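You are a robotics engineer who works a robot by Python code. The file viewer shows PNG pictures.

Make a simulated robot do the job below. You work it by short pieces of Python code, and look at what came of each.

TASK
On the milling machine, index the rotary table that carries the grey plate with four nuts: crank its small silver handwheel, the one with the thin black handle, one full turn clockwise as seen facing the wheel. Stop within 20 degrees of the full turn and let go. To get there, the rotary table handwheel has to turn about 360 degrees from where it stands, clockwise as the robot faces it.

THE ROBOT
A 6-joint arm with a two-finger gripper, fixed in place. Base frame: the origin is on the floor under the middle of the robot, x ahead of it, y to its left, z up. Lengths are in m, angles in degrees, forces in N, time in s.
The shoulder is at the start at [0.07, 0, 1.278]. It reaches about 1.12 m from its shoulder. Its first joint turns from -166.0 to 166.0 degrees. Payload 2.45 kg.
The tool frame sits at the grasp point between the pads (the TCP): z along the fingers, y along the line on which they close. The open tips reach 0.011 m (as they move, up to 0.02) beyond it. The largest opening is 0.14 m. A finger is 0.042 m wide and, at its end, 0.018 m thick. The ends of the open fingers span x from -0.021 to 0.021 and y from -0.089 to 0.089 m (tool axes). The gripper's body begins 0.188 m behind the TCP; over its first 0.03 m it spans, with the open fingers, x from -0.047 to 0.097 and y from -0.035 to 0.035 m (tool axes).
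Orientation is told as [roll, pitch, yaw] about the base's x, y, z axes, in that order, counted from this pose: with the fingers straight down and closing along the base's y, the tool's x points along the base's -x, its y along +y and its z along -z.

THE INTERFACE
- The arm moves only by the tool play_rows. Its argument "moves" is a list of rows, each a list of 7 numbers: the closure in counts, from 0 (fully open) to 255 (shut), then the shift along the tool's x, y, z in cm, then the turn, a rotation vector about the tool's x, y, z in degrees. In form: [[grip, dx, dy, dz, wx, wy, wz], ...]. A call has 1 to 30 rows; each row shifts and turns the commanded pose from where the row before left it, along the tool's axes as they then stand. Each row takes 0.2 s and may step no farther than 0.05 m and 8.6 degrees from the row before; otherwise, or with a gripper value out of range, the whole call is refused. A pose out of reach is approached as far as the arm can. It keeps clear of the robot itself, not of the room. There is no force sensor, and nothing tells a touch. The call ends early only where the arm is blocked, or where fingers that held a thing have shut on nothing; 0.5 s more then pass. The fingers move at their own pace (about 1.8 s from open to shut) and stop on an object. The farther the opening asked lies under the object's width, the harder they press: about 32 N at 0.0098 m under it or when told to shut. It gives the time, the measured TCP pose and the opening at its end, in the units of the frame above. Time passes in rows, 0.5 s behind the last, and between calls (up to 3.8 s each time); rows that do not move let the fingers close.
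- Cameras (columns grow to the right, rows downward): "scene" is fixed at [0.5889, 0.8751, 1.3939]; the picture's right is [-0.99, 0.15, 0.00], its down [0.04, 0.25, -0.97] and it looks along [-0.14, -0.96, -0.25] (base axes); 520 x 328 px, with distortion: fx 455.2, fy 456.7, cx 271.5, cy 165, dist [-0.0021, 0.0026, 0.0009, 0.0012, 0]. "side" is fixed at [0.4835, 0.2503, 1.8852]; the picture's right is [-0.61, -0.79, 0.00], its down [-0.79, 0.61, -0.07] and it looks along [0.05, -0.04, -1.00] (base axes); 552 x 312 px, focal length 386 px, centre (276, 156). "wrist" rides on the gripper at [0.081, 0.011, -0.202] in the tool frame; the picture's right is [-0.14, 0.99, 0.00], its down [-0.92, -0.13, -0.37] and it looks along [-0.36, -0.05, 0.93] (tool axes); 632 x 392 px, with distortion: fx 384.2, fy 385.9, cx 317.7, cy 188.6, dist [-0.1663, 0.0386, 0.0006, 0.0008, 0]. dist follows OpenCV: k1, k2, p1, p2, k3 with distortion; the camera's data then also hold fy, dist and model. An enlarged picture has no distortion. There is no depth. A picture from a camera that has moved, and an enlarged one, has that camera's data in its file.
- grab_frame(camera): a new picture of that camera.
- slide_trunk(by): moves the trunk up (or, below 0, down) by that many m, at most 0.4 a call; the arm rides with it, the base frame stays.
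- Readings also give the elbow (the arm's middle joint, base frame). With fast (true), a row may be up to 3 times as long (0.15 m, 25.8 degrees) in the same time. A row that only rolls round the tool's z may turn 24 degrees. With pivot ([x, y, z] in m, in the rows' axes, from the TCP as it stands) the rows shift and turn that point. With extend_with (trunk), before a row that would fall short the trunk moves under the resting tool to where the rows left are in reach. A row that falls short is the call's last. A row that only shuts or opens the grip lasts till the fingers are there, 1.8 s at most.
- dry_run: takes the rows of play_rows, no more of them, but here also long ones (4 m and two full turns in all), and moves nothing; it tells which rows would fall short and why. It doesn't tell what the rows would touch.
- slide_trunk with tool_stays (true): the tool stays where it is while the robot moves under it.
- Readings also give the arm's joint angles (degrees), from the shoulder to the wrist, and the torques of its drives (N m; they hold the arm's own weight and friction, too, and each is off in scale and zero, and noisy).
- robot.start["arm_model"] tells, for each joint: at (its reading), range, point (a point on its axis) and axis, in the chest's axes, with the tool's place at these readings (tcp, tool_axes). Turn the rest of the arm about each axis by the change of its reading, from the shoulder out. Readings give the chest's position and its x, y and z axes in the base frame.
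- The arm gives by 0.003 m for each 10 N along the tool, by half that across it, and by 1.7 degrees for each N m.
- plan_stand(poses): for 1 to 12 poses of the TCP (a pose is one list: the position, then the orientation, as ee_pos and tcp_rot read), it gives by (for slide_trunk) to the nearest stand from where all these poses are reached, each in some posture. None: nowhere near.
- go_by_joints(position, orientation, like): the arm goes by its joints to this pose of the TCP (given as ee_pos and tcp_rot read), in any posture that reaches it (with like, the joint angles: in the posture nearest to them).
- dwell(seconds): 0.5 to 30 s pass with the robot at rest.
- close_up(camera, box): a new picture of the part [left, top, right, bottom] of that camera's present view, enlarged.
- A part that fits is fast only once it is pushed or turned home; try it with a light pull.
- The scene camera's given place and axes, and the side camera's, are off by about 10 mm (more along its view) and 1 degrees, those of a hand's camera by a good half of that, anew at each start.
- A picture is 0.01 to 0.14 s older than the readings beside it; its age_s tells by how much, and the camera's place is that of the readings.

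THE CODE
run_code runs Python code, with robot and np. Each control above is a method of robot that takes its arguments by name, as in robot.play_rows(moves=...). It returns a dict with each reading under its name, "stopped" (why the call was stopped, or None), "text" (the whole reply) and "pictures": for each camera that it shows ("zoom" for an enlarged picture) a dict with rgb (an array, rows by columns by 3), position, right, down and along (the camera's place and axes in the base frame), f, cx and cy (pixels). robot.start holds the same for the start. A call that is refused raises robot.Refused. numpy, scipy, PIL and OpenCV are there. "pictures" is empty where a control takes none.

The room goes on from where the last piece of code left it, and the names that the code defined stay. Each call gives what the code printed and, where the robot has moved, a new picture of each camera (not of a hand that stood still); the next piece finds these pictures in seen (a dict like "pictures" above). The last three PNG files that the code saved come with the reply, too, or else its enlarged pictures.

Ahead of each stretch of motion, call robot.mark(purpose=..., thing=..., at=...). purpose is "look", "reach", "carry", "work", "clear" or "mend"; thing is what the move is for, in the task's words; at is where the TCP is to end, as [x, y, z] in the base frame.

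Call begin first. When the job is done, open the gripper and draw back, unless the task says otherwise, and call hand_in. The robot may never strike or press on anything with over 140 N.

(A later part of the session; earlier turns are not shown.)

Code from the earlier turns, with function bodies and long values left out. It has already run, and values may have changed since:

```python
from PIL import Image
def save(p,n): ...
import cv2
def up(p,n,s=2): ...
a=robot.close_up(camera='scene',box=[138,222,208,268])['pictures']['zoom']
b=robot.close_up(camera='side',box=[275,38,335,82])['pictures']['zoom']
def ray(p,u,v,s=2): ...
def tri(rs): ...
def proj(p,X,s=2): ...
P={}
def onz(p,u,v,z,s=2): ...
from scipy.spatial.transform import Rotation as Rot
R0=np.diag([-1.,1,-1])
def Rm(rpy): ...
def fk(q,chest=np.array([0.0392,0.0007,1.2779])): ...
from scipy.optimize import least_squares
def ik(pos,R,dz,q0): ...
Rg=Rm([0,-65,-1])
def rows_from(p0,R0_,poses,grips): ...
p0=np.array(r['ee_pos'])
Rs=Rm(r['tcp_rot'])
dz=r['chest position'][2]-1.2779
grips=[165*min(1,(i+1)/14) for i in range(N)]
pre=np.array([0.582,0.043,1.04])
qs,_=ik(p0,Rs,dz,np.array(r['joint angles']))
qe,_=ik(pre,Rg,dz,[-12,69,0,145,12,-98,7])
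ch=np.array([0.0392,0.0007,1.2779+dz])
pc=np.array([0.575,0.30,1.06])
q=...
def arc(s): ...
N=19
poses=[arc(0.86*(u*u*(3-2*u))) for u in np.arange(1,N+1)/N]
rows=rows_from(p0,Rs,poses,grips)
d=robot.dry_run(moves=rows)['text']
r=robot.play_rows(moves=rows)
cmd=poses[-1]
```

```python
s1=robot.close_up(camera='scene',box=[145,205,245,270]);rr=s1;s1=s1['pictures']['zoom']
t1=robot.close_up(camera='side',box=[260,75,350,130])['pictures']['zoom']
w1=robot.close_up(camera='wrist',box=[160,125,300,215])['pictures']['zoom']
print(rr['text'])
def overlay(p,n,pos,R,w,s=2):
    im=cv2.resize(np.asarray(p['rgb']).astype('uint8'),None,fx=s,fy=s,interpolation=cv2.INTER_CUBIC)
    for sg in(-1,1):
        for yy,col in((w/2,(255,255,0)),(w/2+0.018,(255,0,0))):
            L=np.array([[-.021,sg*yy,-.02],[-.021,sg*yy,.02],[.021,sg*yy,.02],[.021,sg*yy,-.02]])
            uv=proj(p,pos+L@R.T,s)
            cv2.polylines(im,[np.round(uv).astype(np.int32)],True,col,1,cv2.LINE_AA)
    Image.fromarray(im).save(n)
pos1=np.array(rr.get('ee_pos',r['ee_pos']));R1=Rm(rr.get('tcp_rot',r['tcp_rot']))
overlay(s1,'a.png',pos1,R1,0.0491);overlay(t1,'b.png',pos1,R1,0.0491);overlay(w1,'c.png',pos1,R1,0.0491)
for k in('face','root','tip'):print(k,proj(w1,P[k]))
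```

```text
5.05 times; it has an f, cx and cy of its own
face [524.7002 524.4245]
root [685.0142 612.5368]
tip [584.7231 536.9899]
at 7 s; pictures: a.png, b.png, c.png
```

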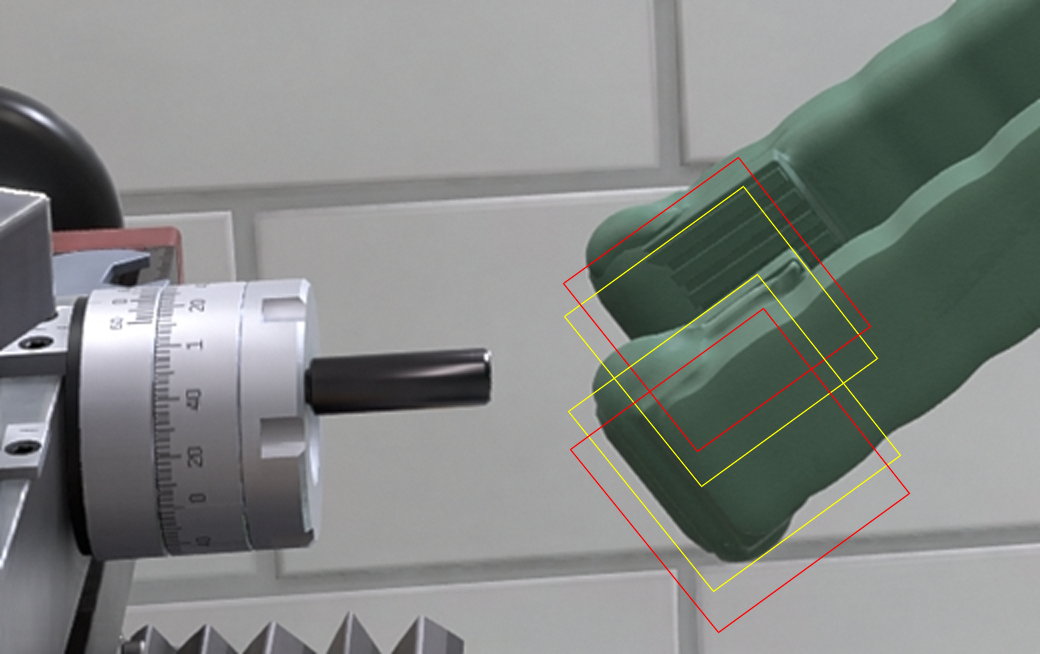

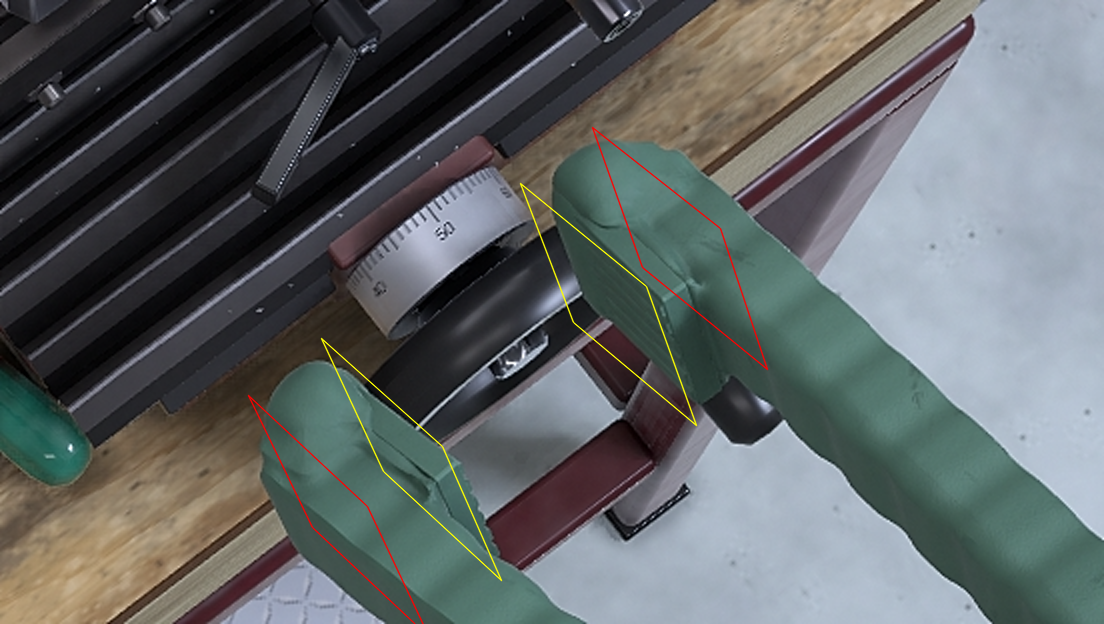

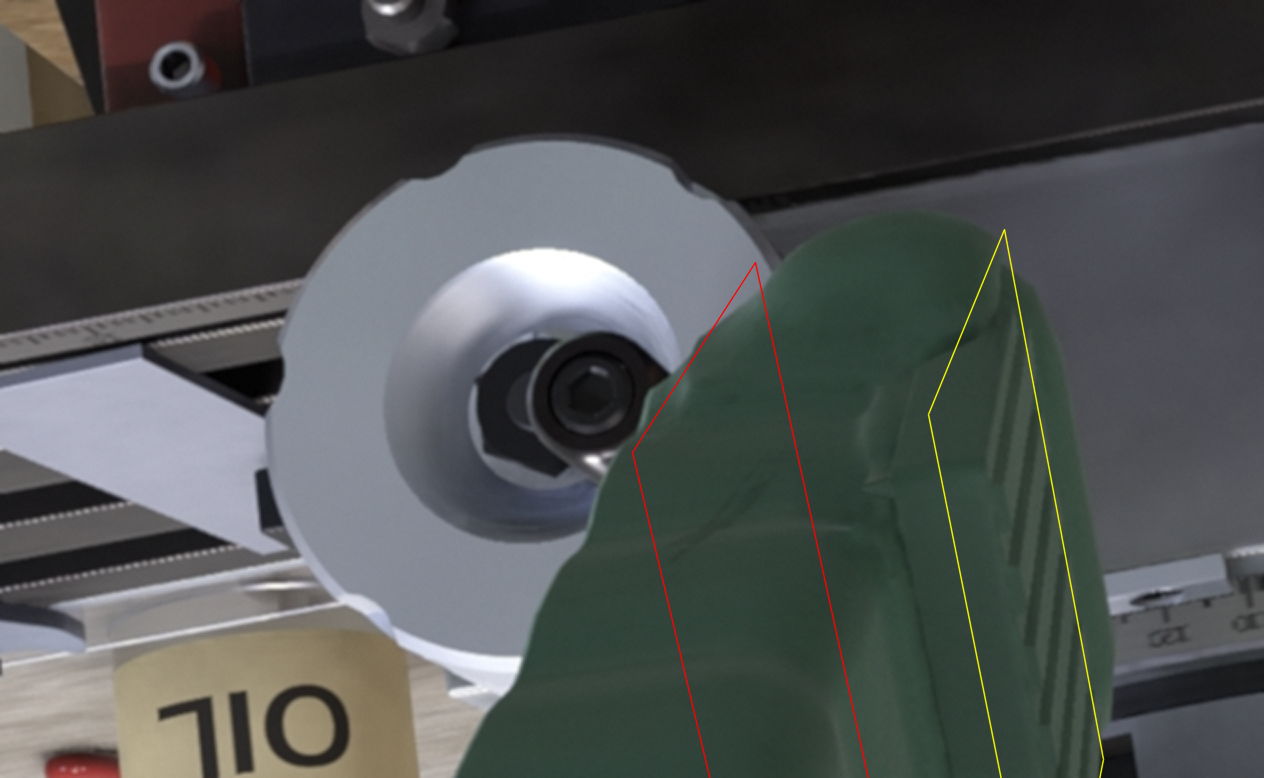

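```python
for nm,pa,pb in(('R pad rear top',(779,160),(661,305)),('L pad rear top',(795,253),(458,462)),('R bulb',(630,250),(602,186)),('L bulb',(638,384),(318,408))):
    X,e=tri([ray(s1,*pa),ray(t1,*pb)]);print(nm,X,np.round(e,4),R1.T@(X-pos1))
s2=robot.close_up(camera='scene',box=[192,212,242,266])['pictures']['zoom']
t2=robot.close_up(camera='side',box=[272,84,332,126])['pictures']['zoom']
w2=robot.close_up(camera='wrist',box=[220,120,440,250])['pictures']['zoom']
up(s2,'a.png');up(t2,'b.png');overlay(w2,'c.png',pos1,R1,0.0491)
print(w1['position'])
```

```text
R pad rear top [0.5656 0.0841 1.0837] [0.0008 0.0008] [-0.022  -0.0229 -0.0278]
L pad rear top [0.5651 0.1321 1.0853] [0.001 0.001] [-0.0209  0.0251 -0.0266]
R bulb [0.5929 0.0747 1.0639] [0.0005 0.0005] [-0.0213 -0.0341  0.0053]
L bulb [0.5918 0.144  1.068 ] [0.0003 0.0003] [-0.0211  0.0353  0.0059]
[0.3637 0.1137 1.0991]
at 7 s; pictures: a.png, b.png, c.png
```

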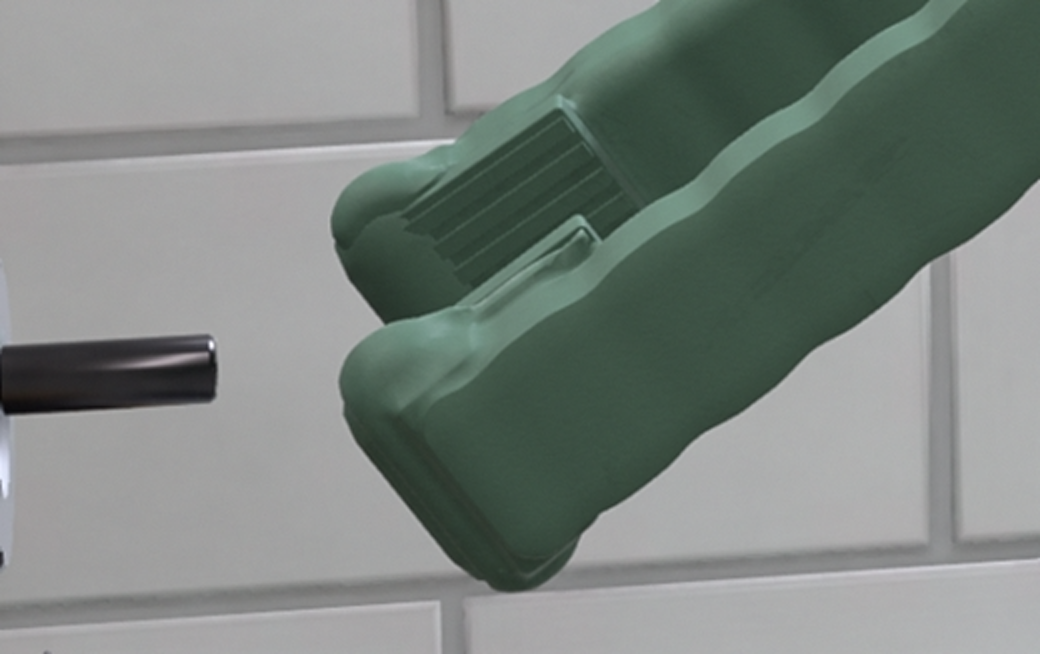

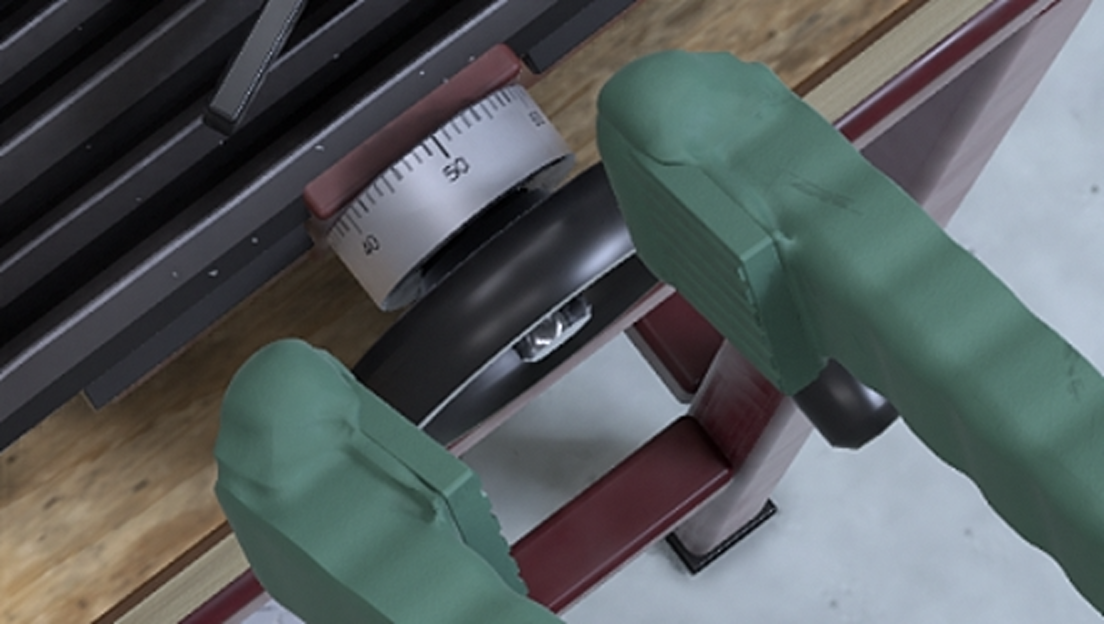

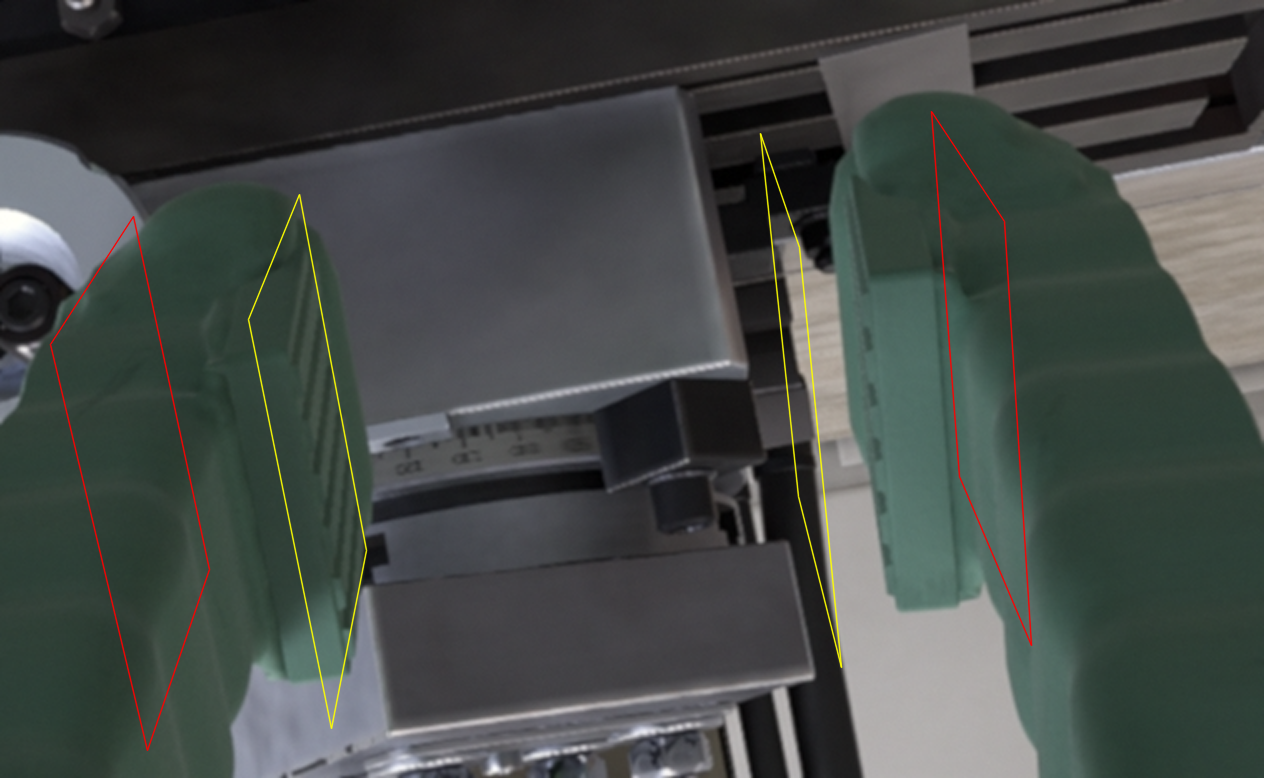

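```python
from scipy.ndimage import map_coordinates,gaussian_filter1d
def edge(p,A,B,n=12,w=8):
    im=np.asarray(p['rgb']).astype(float);A=np.array(A,float);B=np.array(B,float)
    t=(B-A)/np.linalg.norm(B-A);nn=np.array([-t[1],t[0]]);ss=np.arange(-w,w+.01,.25);acc=0
    for k in np.linspace(0.1,0.9,n*3):
        pts=(A+(B-A)*k)[None]+ss[:,None]*nn;uv=(pts+.5)/2-.5
        pr=np.stack([map_coordinates(im[...,ch_],[uv[:,1],uv[:,0]],order=1) for ch_ in range(3)],1)
        acc=acc+np.linalg.norm(gaussian_filter1d(pr,4,axis=0,order=1),axis=1)
    s=ss[np.argmax(acc)];return A+s*nn,B+s*nn,s
E={}
for k,p,A,B in(('wa1',a,(340,163),(525,153)),('wa2',a,(340,543),(480,535)),('ha1',a,(560,263),(780,251)),('ha2',a,(560,343),(780,331)),
  ('wb1',b,(300,268),(400,392)),('wb2',b,(548,58),(690,238)),('hb1',b,(490,418),(612,572)),('hb2',b,(543,373),(665,530))):
    E[k]=(p,)+edge(p,A,B);print(k,E[k][1:])
def res(v,ret=False):
    yaw,tl,wy,wz,wr,hy,hz,hr=v
    ax=np.array([1,yaw,tl]);ax/=np.linalg.norm(ax);out=[]
    for k,(p,A,B,s) in E.items():
        C=np.array([0.655,wy,wz]) if k[0]=='w' else np.array([0.655,hy,hz]);rad=wr if k[0]=='w' else hr
        for uv in(A,B):
            o,d=ray(p,*uv);n=np.cross(d,ax);n/=np.linalg.norm(n);out.append((abs((C-o)@n)-rad)*1000)
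    return np.array(out)
s=least_squares(res,[-.017,0,.0285,1.0145,.026,.043,1.0265,.0055]);print(s.x,s.fun.round(2))
dv=s.x[5:7]-s.x[2:4];print('radius',np.linalg.norm(dv),'angle from +y up',np.degrees(np.arctan2(dv[1],dv[0])))
def onx(p,u,v,x):
    o,d=ray(p,u,v);return o+d*(x-o[0])/d[0]
print('wrist: centre',onx(w1,533,396,0.655),'tip',onx(w1,589,396,0.621))
```

```text
wa1 (array([339.9055, 161.2526]), array([524.9055, 151.2526]), np.float64(-1.75))
wa2 (array([340.0713, 544.248 ]), array([480.0713, 536.248 ]), np.float64(1.25))
ha1 (array([559.9728, 262.5007]), array([779.9728, 250.5007]), np.float64(-0.5))
ha2 (array([560.0545, 343.9985]), array([780.0545, 331.9985]), np.float64(1.0))
wb1 (array([299.4162, 268.4708]), array([399.4162, 392.4708]), np.float64(0.75))
wb2 (array([548.9814,  57.2258]), array([690.9814, 237.2258]), np.float64(-1.25))
hb1 (array([487.6485, 419.8629]), array([609.6485, 573.8629]), np.float64(3.0))
hb2 (array([543., 373.]), array([665., 530.]), np.float64(0.0))
[0.0008 0.0071 0.0286 1.0147 0.0259 0.0433 1.0267 0.0055] [-0.02  0.05 -0.01  0.04 -0.09 -0.07 -0.1  -0.06  0.13 -0.16  0.02 -0.05
  0.12  0.04  0.2  -0.04]
radius 0.019001319607384184 angle from +y up 38.891561624001625
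wrist: centre [0.655  0.031  1.0024] tip [0.621  0.0454 1.0146]
at 7 s; pictures: none, as the robot has not moved
```

```python
from scipy.spatial.transform import Slerp
Rg=Rm([0,-65,-0.3]);G=np.array([0.622,0.0415,1.019])
B=[cmd[0],np.array([0.581,0.055,1.037]),np.array([0.576,0.0385,1.028]),G]
sl=Slerp([0,1],Rot.from_matrix([cmd[1],Rg]))
N=14;poses=[];gr=[]
for u in np.arange(1,N+1)/N:
    s_=u*u*(3-2*u)
    p=(1-s_)**3*B[0]+3*s_*(1-s_)**2*B[1]+3*s_*s_*(1-s_)*B[2]+s_**3*B[3]
    poses.append((p,sl(min(1,s_/0.6)).as_matrix()));gr.append(165+25*np.clip((s_-0.65)/0.3,0,1));print(p,round(gr[-1]))
rows=rows_from(cmd[0],cmd[1],poses,gr)
d=robot.dry_run(moves=rows)['text'];print(d)
assert 'every row' in d
robot.mark(purpose='reach',thing='thin black handle of the rotary table handwheel',at=G.tolist())
r=robot.play_rows(moves=rows);print(r['text']);cmd=poses[-1]
def look():
    s_=robot.close_up(camera='scene',box=[135,212,225,277])['pictures']['zoom']
    t_=robot.close_up(camera='side',box=[270,38,350,98])['pictures']['zoom']
    w_=robot.close_up(camera='wrist',box=[220,115,440,255])['pictures']['zoom']
    up(s_,'a.png');up(t_,'b.png');up(w_,'c.png');return s_,t_,w_
s3,t3,w3=look()
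```

```text
[0.5767 0.1089 1.0495] 165
[0.5772 0.1023 1.048 ] 165
[0.5778 0.093  1.0456] 165
[0.5785 0.0824 1.0428] 165
[0.5795 0.0717 1.0396] 165
[0.5811 0.0621 1.0363] 165
[0.5837 0.0542 1.033 ] 165
[0.5877 0.0483 1.0299] 165
[0.5933 0.0444 1.027 ] 170
[0.6002 0.0422 1.0244] 178
[0.6077 0.0413 1.0222] 184
[0.6148 0.0412 1.0205] 190
[0.62   0.0414 1.0194] 190
[0.622  0.0415 1.019 ] 190
every row is in reach
time: 10.2
ee_pos: [0.6218, 0.0403, 1.0223]
tcp_rot: [-0.4, -65.3, -0.1]
gripper_width: 0.0355
joint angles: [-9.1, 69.7, 0.0, 137.4, 8.8, -92.1, 4.2]
joint torques: [1.19, -21.27, -0.02, 0.99, 0.03, -1.4, -0.2]
elbow: [0.4706, 0.0649, 1.5167]
joints allow a turn about the tool's z of: [160.0, -170.0]
trunk travel left (down, up): [-0.218, 0.012]
chest position: [0.0406, -0.0009, 1.4072]
chest axes: [[1.0, 0.0, 0.0], [0.0, 1.0, 0.0001], [0.0, -0.0001, 1.0]]
at 10 s; pictures: scene, wrist, side, a.png, b.png, c.png
```

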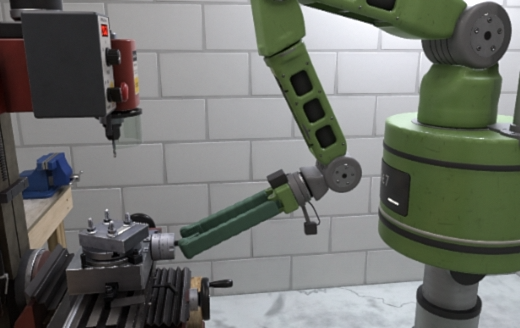

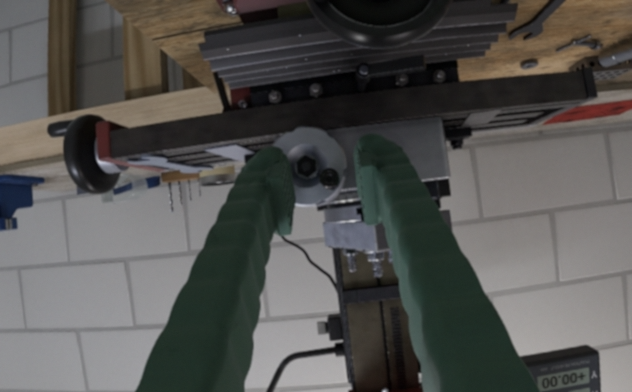

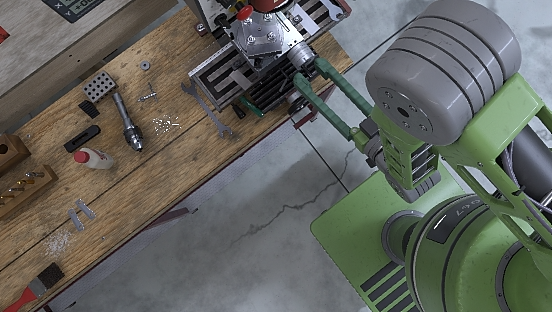

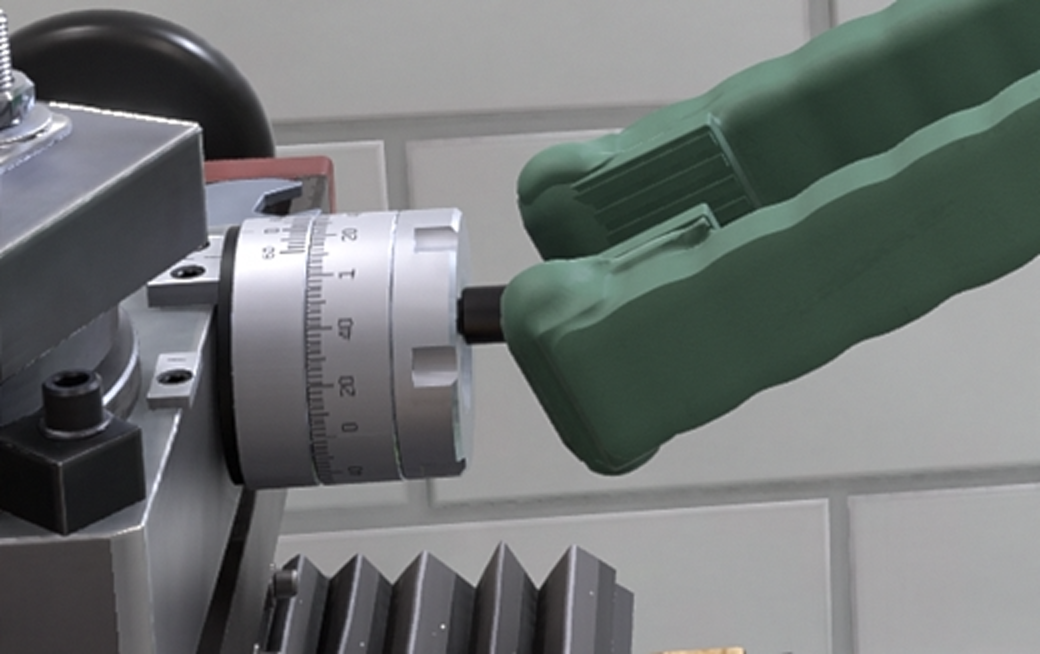

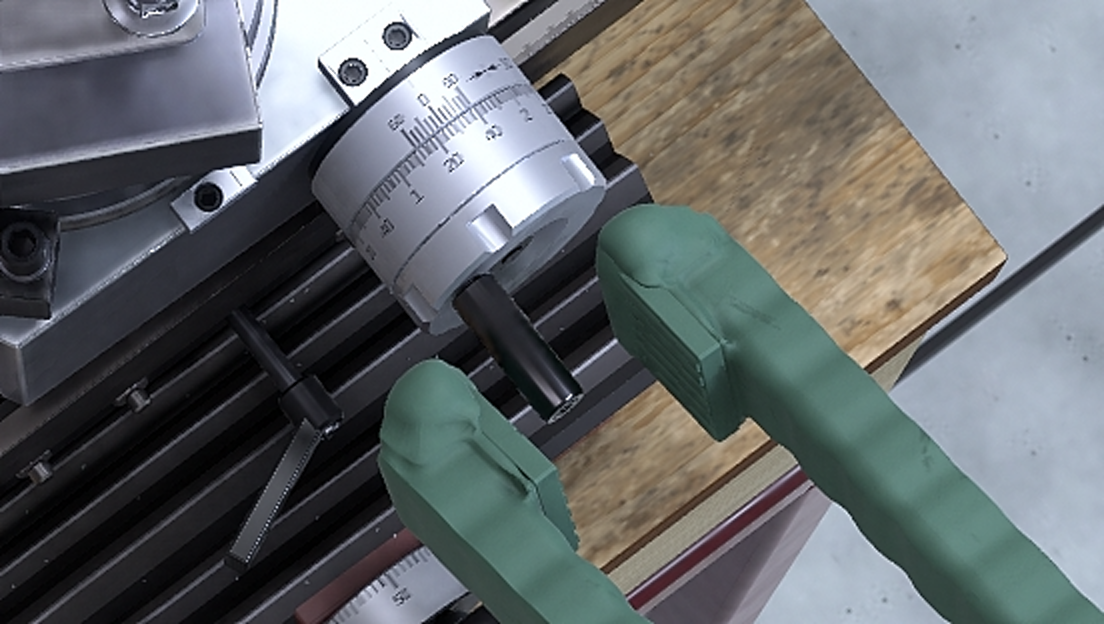

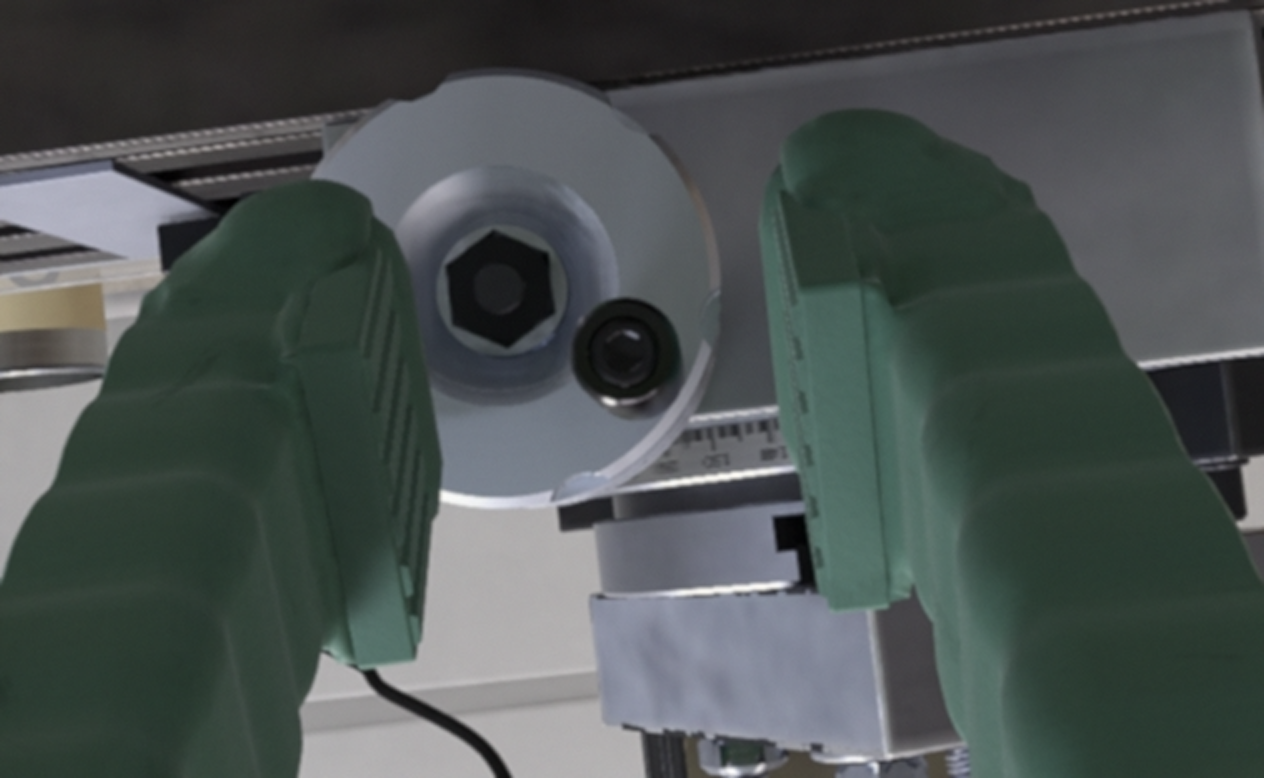

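```python
g=robot.grab_frame(camera='wrist');print(g['text'])
def tcp_from(w):
    Ct=np.array([robot.start['pictures']['wrist'][k] for k in('right','down','along')]).T
    Rs0=Rm(robot.start['tcp_rot']);Ct=Rs0.T@Ct;off=Rs0.T@(robot.start['pictures']['wrist']['position']-np.array(robot.start['ee_pos']))
    R=np.array([w[k] for k in('right','down','along')]).T@Ct.T
    return w['position']-R@off,Rot.from_matrix(R@R0).as_euler('xyz',degrees=True)
print(tcp_from(w3),tcp_from(g['pictures']['wrist']),tcp_from(w1))
for nm,pa,pb in(('R pad rear top',(711,121),(698,358)),('L pad rear top',(705,206),(556,466))):
    X,e=tri([ray(s3,*pa),ray(t3,*pb)]);print(nm,X,np.round(e,4))
w0=robot.close_up(camera='wrist',box=[300,165,380,215])['pictures']['zoom'];up(w0,'a.png')
```

```text
taken
(array([0.6233, 0.039 , 1.0201]), array([ -0.5711, -65.1037,   0.1029])) (array([0.6233, 0.039 , 1.0201]), array([ -0.5711, -65.1037,   0.1029])) (array([0.5758, 0.1109, 1.0508]), array([  6.6038, -55.5693,  -4.1818]))
R pad rear top [0.607  0.0217 1.0552] [0.0011 0.0011]
L pad rear top [0.6077 0.059  1.0529] [0.0008 0.0008]
at 10 s; pictures: a.png
```

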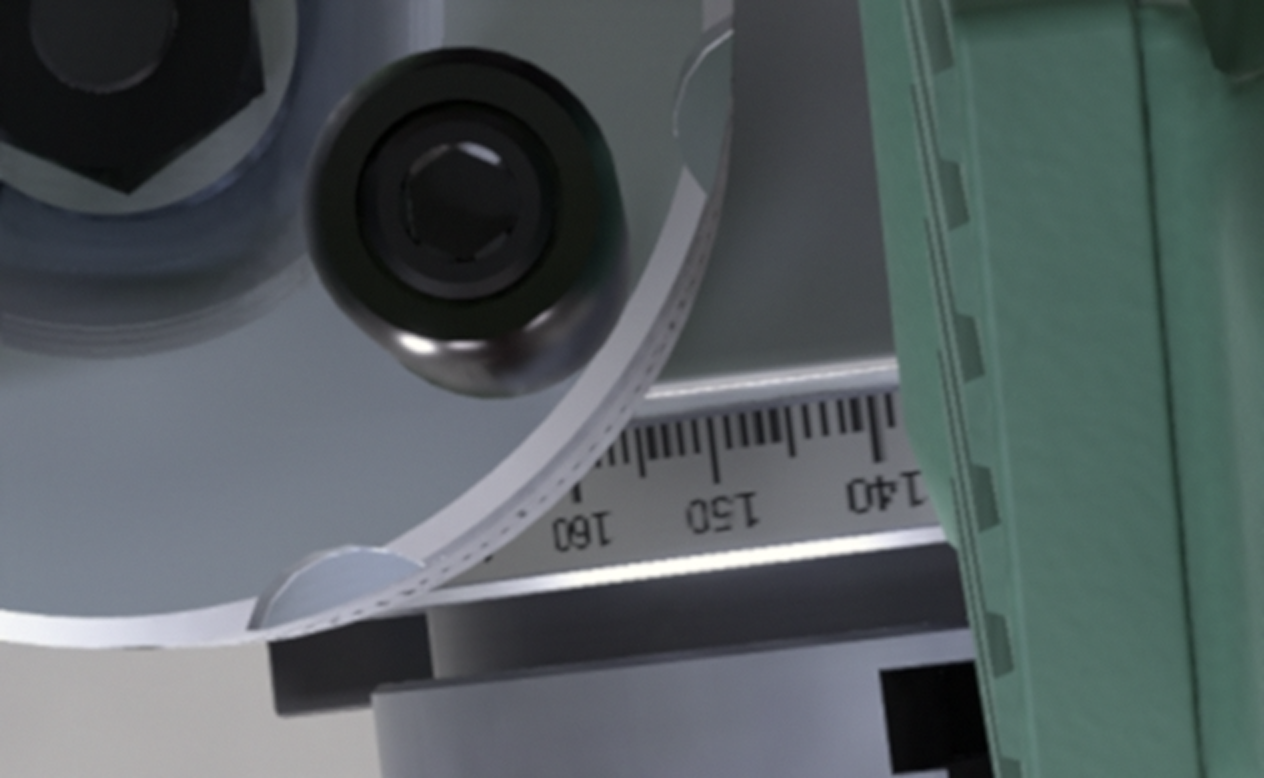

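```python
G2=G+np.array([0.0035,0.0025,-0.001])
poses=[((G+G2)/2,Rg),(G2,Rg),(G2,Rg)]
rows=rows_from(cmd[0],cmd[1],poses,[200,212,255]);rows[-1]=[255,0,0,0,0,0,0]
robot.mark(purpose='reach',thing='thin black handle of the rotary table handwheel',at=G2.tolist())
r=robot.play_rows(moves=rows);print(r['text']);cmd=poses[-1]
s4,t4,w4=look();print(tcp_from(w4))
th0=np.radians(39);RC=0.019
ey=np.array([np.sin(np.radians(0.3)),np.cos(np.radians(0.3)),0]);ez=np.array([0,0,1.])
C=G2-RC*(np.cos(th0)*ey+np.sin(th0)*ez)
def circ(d): t=th0+np.radians(d);return (C+RC*(np.cos(t)*ey+np.sin(t)*ez),Rg)
print(robot.dry_run(moves=rows_from(*cmd,[circ(d) for d in np.arange(12,361,12)],[255]*30))['text'])
```

```text
time: 11.4
ee_pos: [0.6252, 0.0424, 1.0205]
tcp_rot: [-0.4, -65.3, -0.1]
gripper_width: 0.0112
joint angles: [-9.7, 69.6, 0.0, 137.0, 9.3, -91.5, 4.3]
joint torques: [2.77, -21.02, -0.19, 1.17, 0.58, -0.98, -0.18]
elbow: [0.4664, 0.0694, 1.5174]
joints allow a turn about the tool's z of: [160.0, -170.0]
trunk travel left (down, up): [-0.218, 0.012]
chest position: [0.0406, -0.0006, 1.4073]
chest axes: [[1.0, 0.0, 0.0], [0.0, 1.0, -0.0001], [0.0, 0.0001, 1.0]]
(array([0.6253, 0.0444, 1.0195]), array([ -0.1643, -65.0979,  -0.1209]))
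every row is in reach
at 11 s; pictures: scene, wrist, side, a.png, b.png, c.png
```

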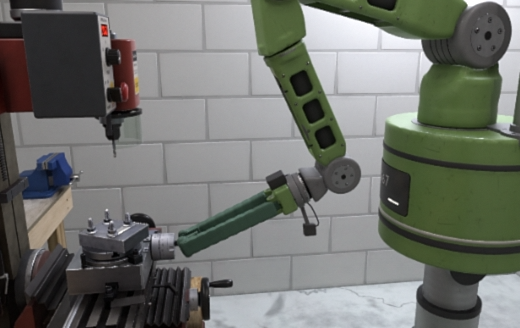

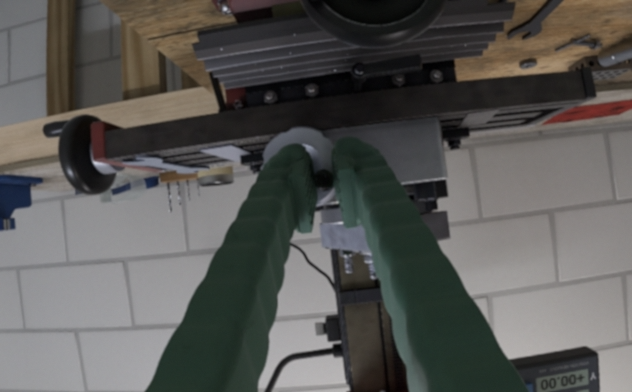

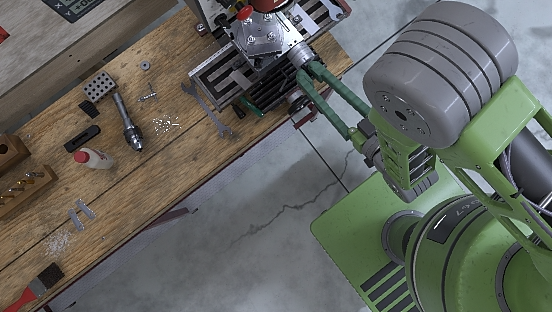

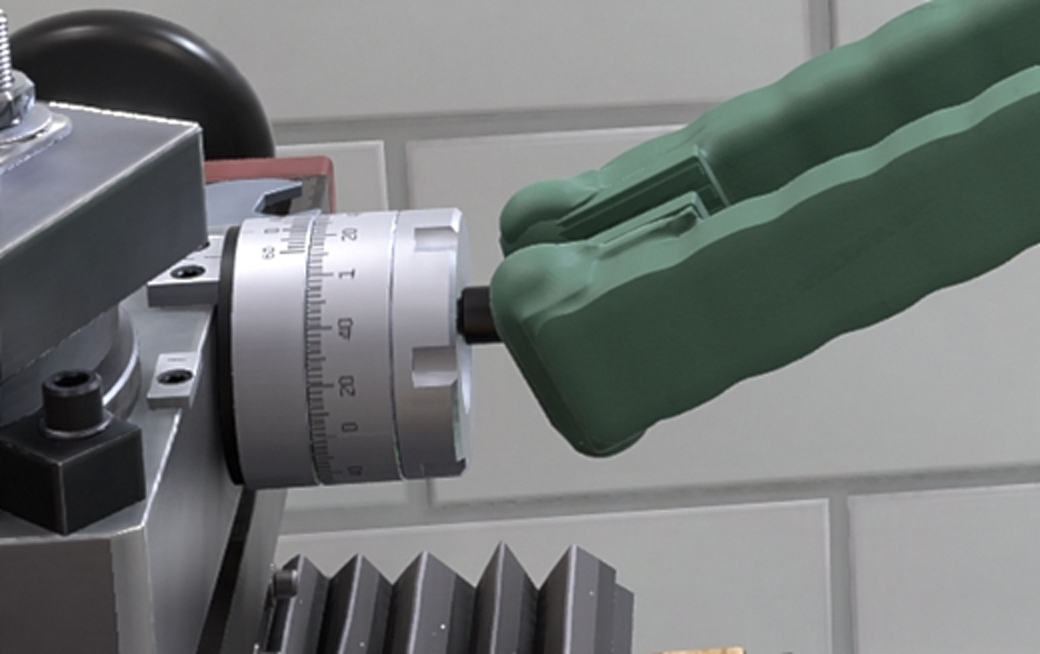

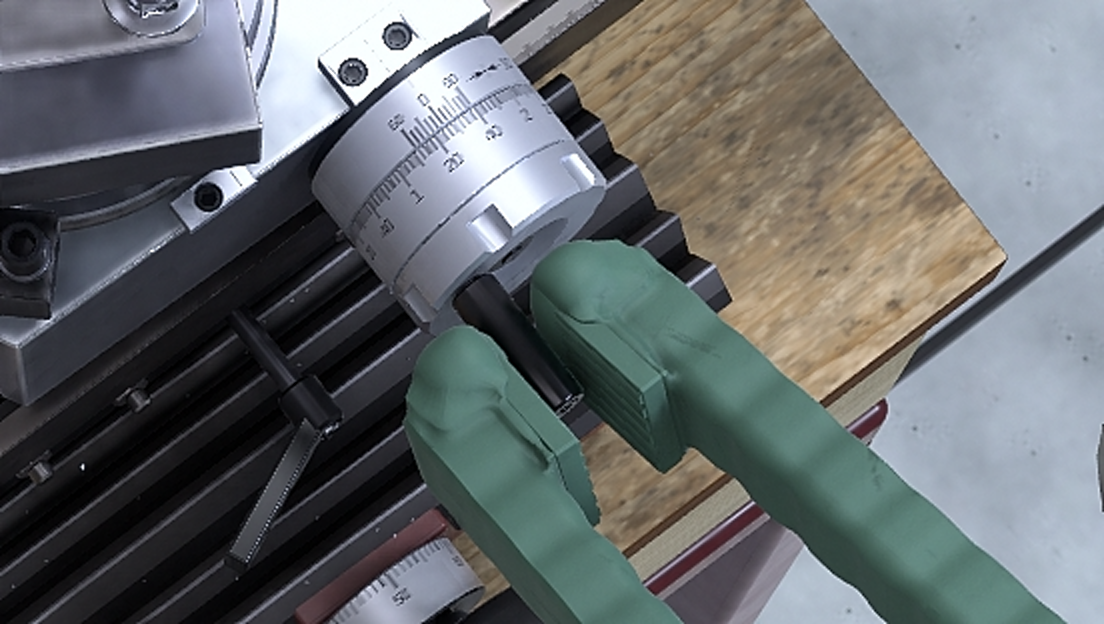

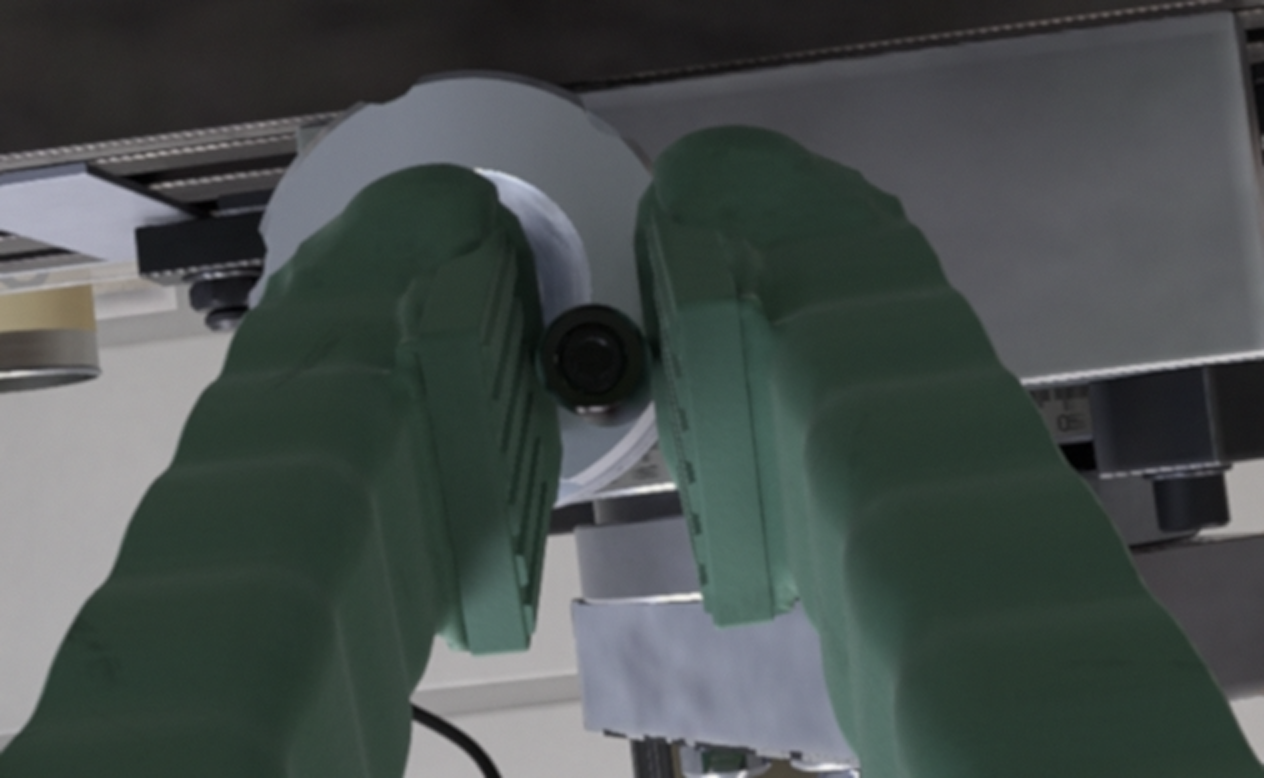

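```python
angs=[4,12,22,33,45,57,69,80,90]
robot.mark(purpose='work',thing='rotary table handwheel',at=circ(90)[0].tolist())
r=robot.play_rows(moves=rows_from(*cmd,[circ(d) for d in angs],[255]*30));print(r['text']);cmd=circ(90)
s5,t5,w5=look();print(cmd[0],tcp_from(w5))
```

```text
time: 13.6
ee_pos: [0.6238, 0.0153, 1.0241]
tcp_rot: [-0.4, -65.4, 0.1]
gripper_width: 0.0112
joint angles: [-3.9, 69.3, 0.0, 137.7, 4.0, -92.3, 1.8]
joint torques: [2.63, -19.64, 0.06, 2.01, 0.3, -0.59, -0.22]
elbow: [0.4734, 0.0266, 1.5183]
joints allow a turn about the tool's z of: [170.0, -170.0]
trunk travel left (down, up): [-0.218, 0.012]
chest position: [0.0405, -0.0008, 1.4073]
chest axes: [[1.0, 0.0, 0.0001], [0.0, 1.0, 0.0], [-0.0001, 0.0, 1.0]]
[0.6254 0.0173 1.0208] (array([0.6261, 0.0167, 1.0241]), array([ -0.2973, -65.196 ,   0.0734]))
at 14 s; pictures: scene, wrist, side, a.png, b.png, c.png
```

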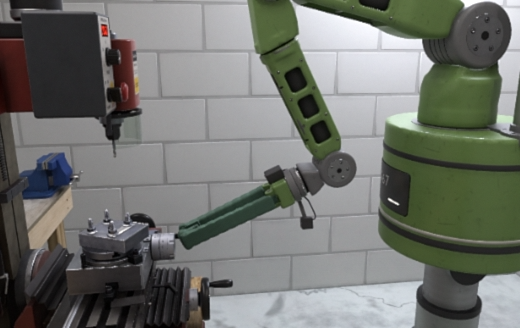

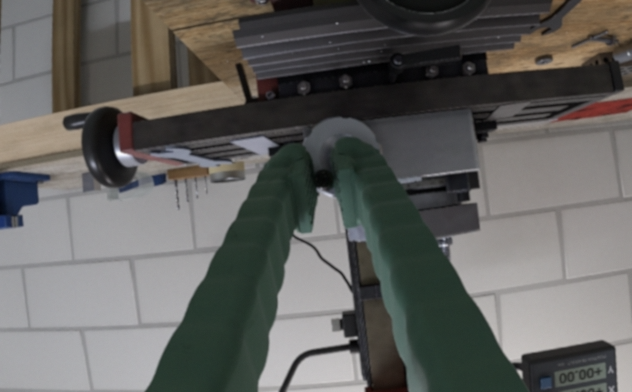

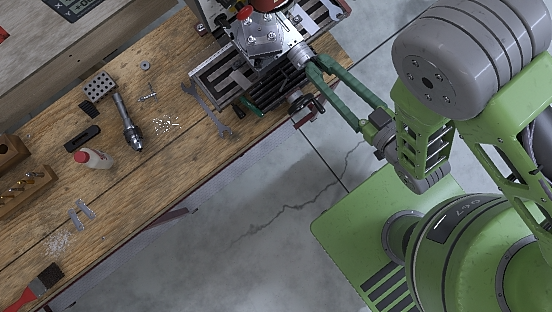

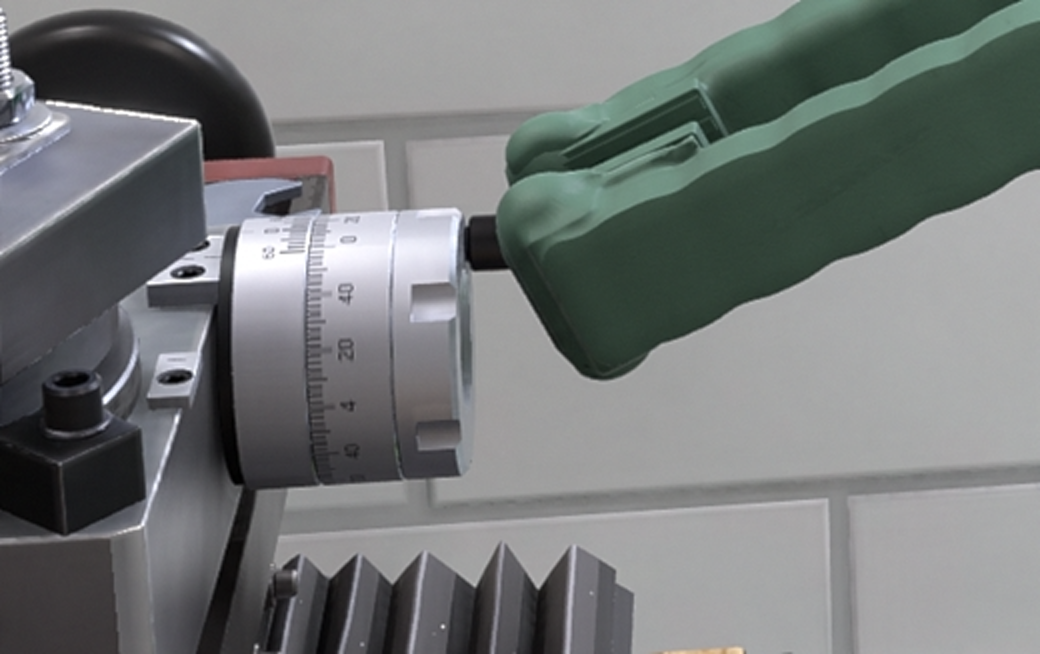

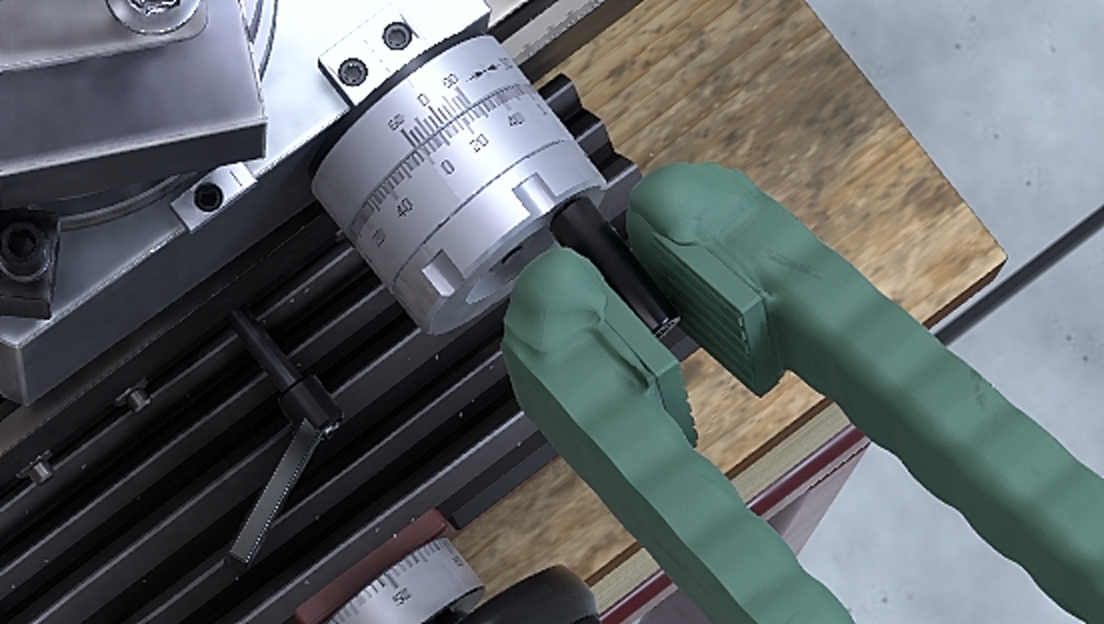

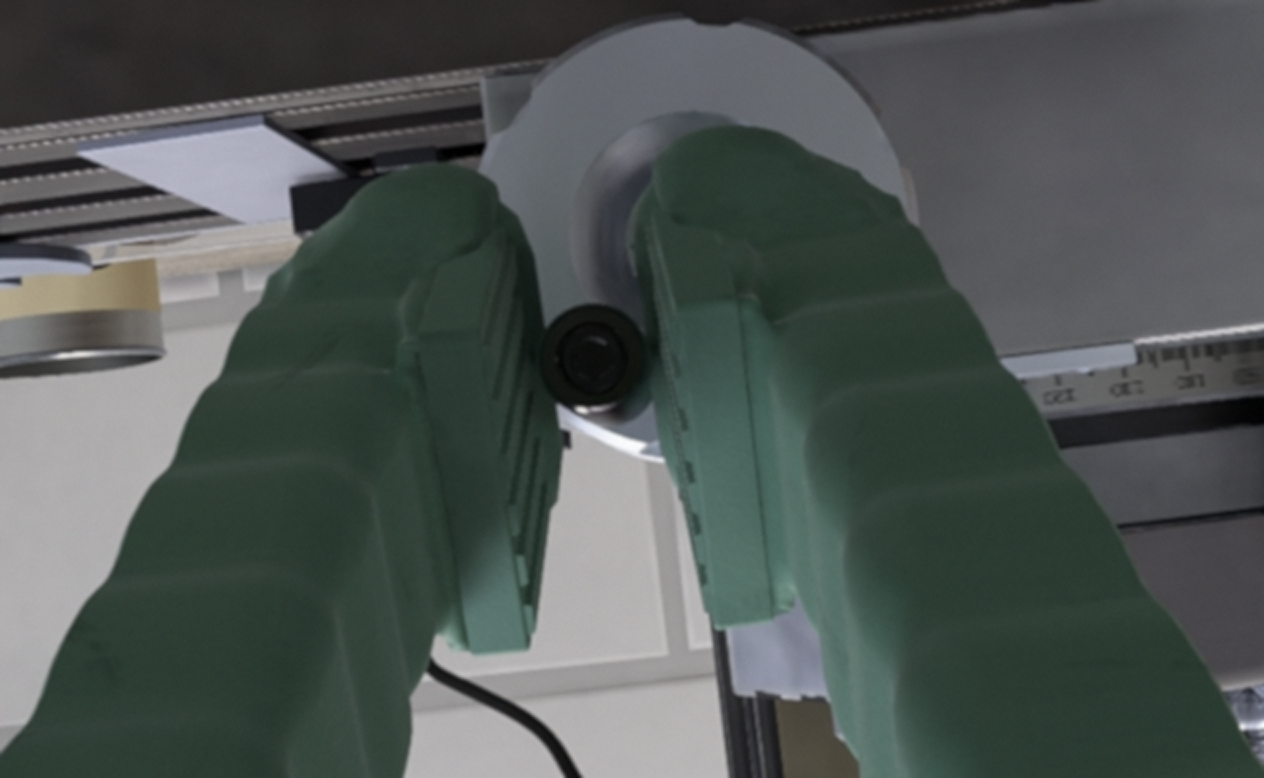

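```python
angs=[95,104]+list(np.linspace(116,346,20))+[355,360]
robot.mark(purpose='work',thing='rotary table handwheel',at=circ(360)[0].tolist())
r=robot.play_rows(moves=rows_from(*cmd,[circ(d) for d in angs],[255]*30));print(r['text']);cmd=circ(360)
s6,t6,w6=look();print(cmd[0],tcp_from(w6))
```

```text
time: 18.7
ee_pos: [0.6255, 0.0427, 1.0202]
tcp_rot: [-0.4, -65.3, -0.2]
gripper_width: 0.0112
joint angles: [-9.9, 69.5, 0.0, 136.9, 9.5, -91.2, 4.5]
joint torques: [1.61, -23.49, 0.07, 0.76, 0.2, -2.44, -0.26]
elbow: [0.4707, 0.0678, 1.516]
joints allow a turn about the tool's z of: [160.0, -170.0]
trunk travel left (down, up): [-0.218, 0.012]
chest position: [0.0408, -0.0007, 1.4072]
chest axes: [[1.0, 0.0, -0.0002], [0.0, 1.0, 0.0], [0.0002, 0.0, 1.0]]
[0.6255 0.044  1.018 ] (array([0.6257, 0.0441, 1.0179]), array([ -0.3586, -64.9189,  -0.0954]))
at 19 s; pictures: scene, wrist, side, a.png, b.png, c.png
```

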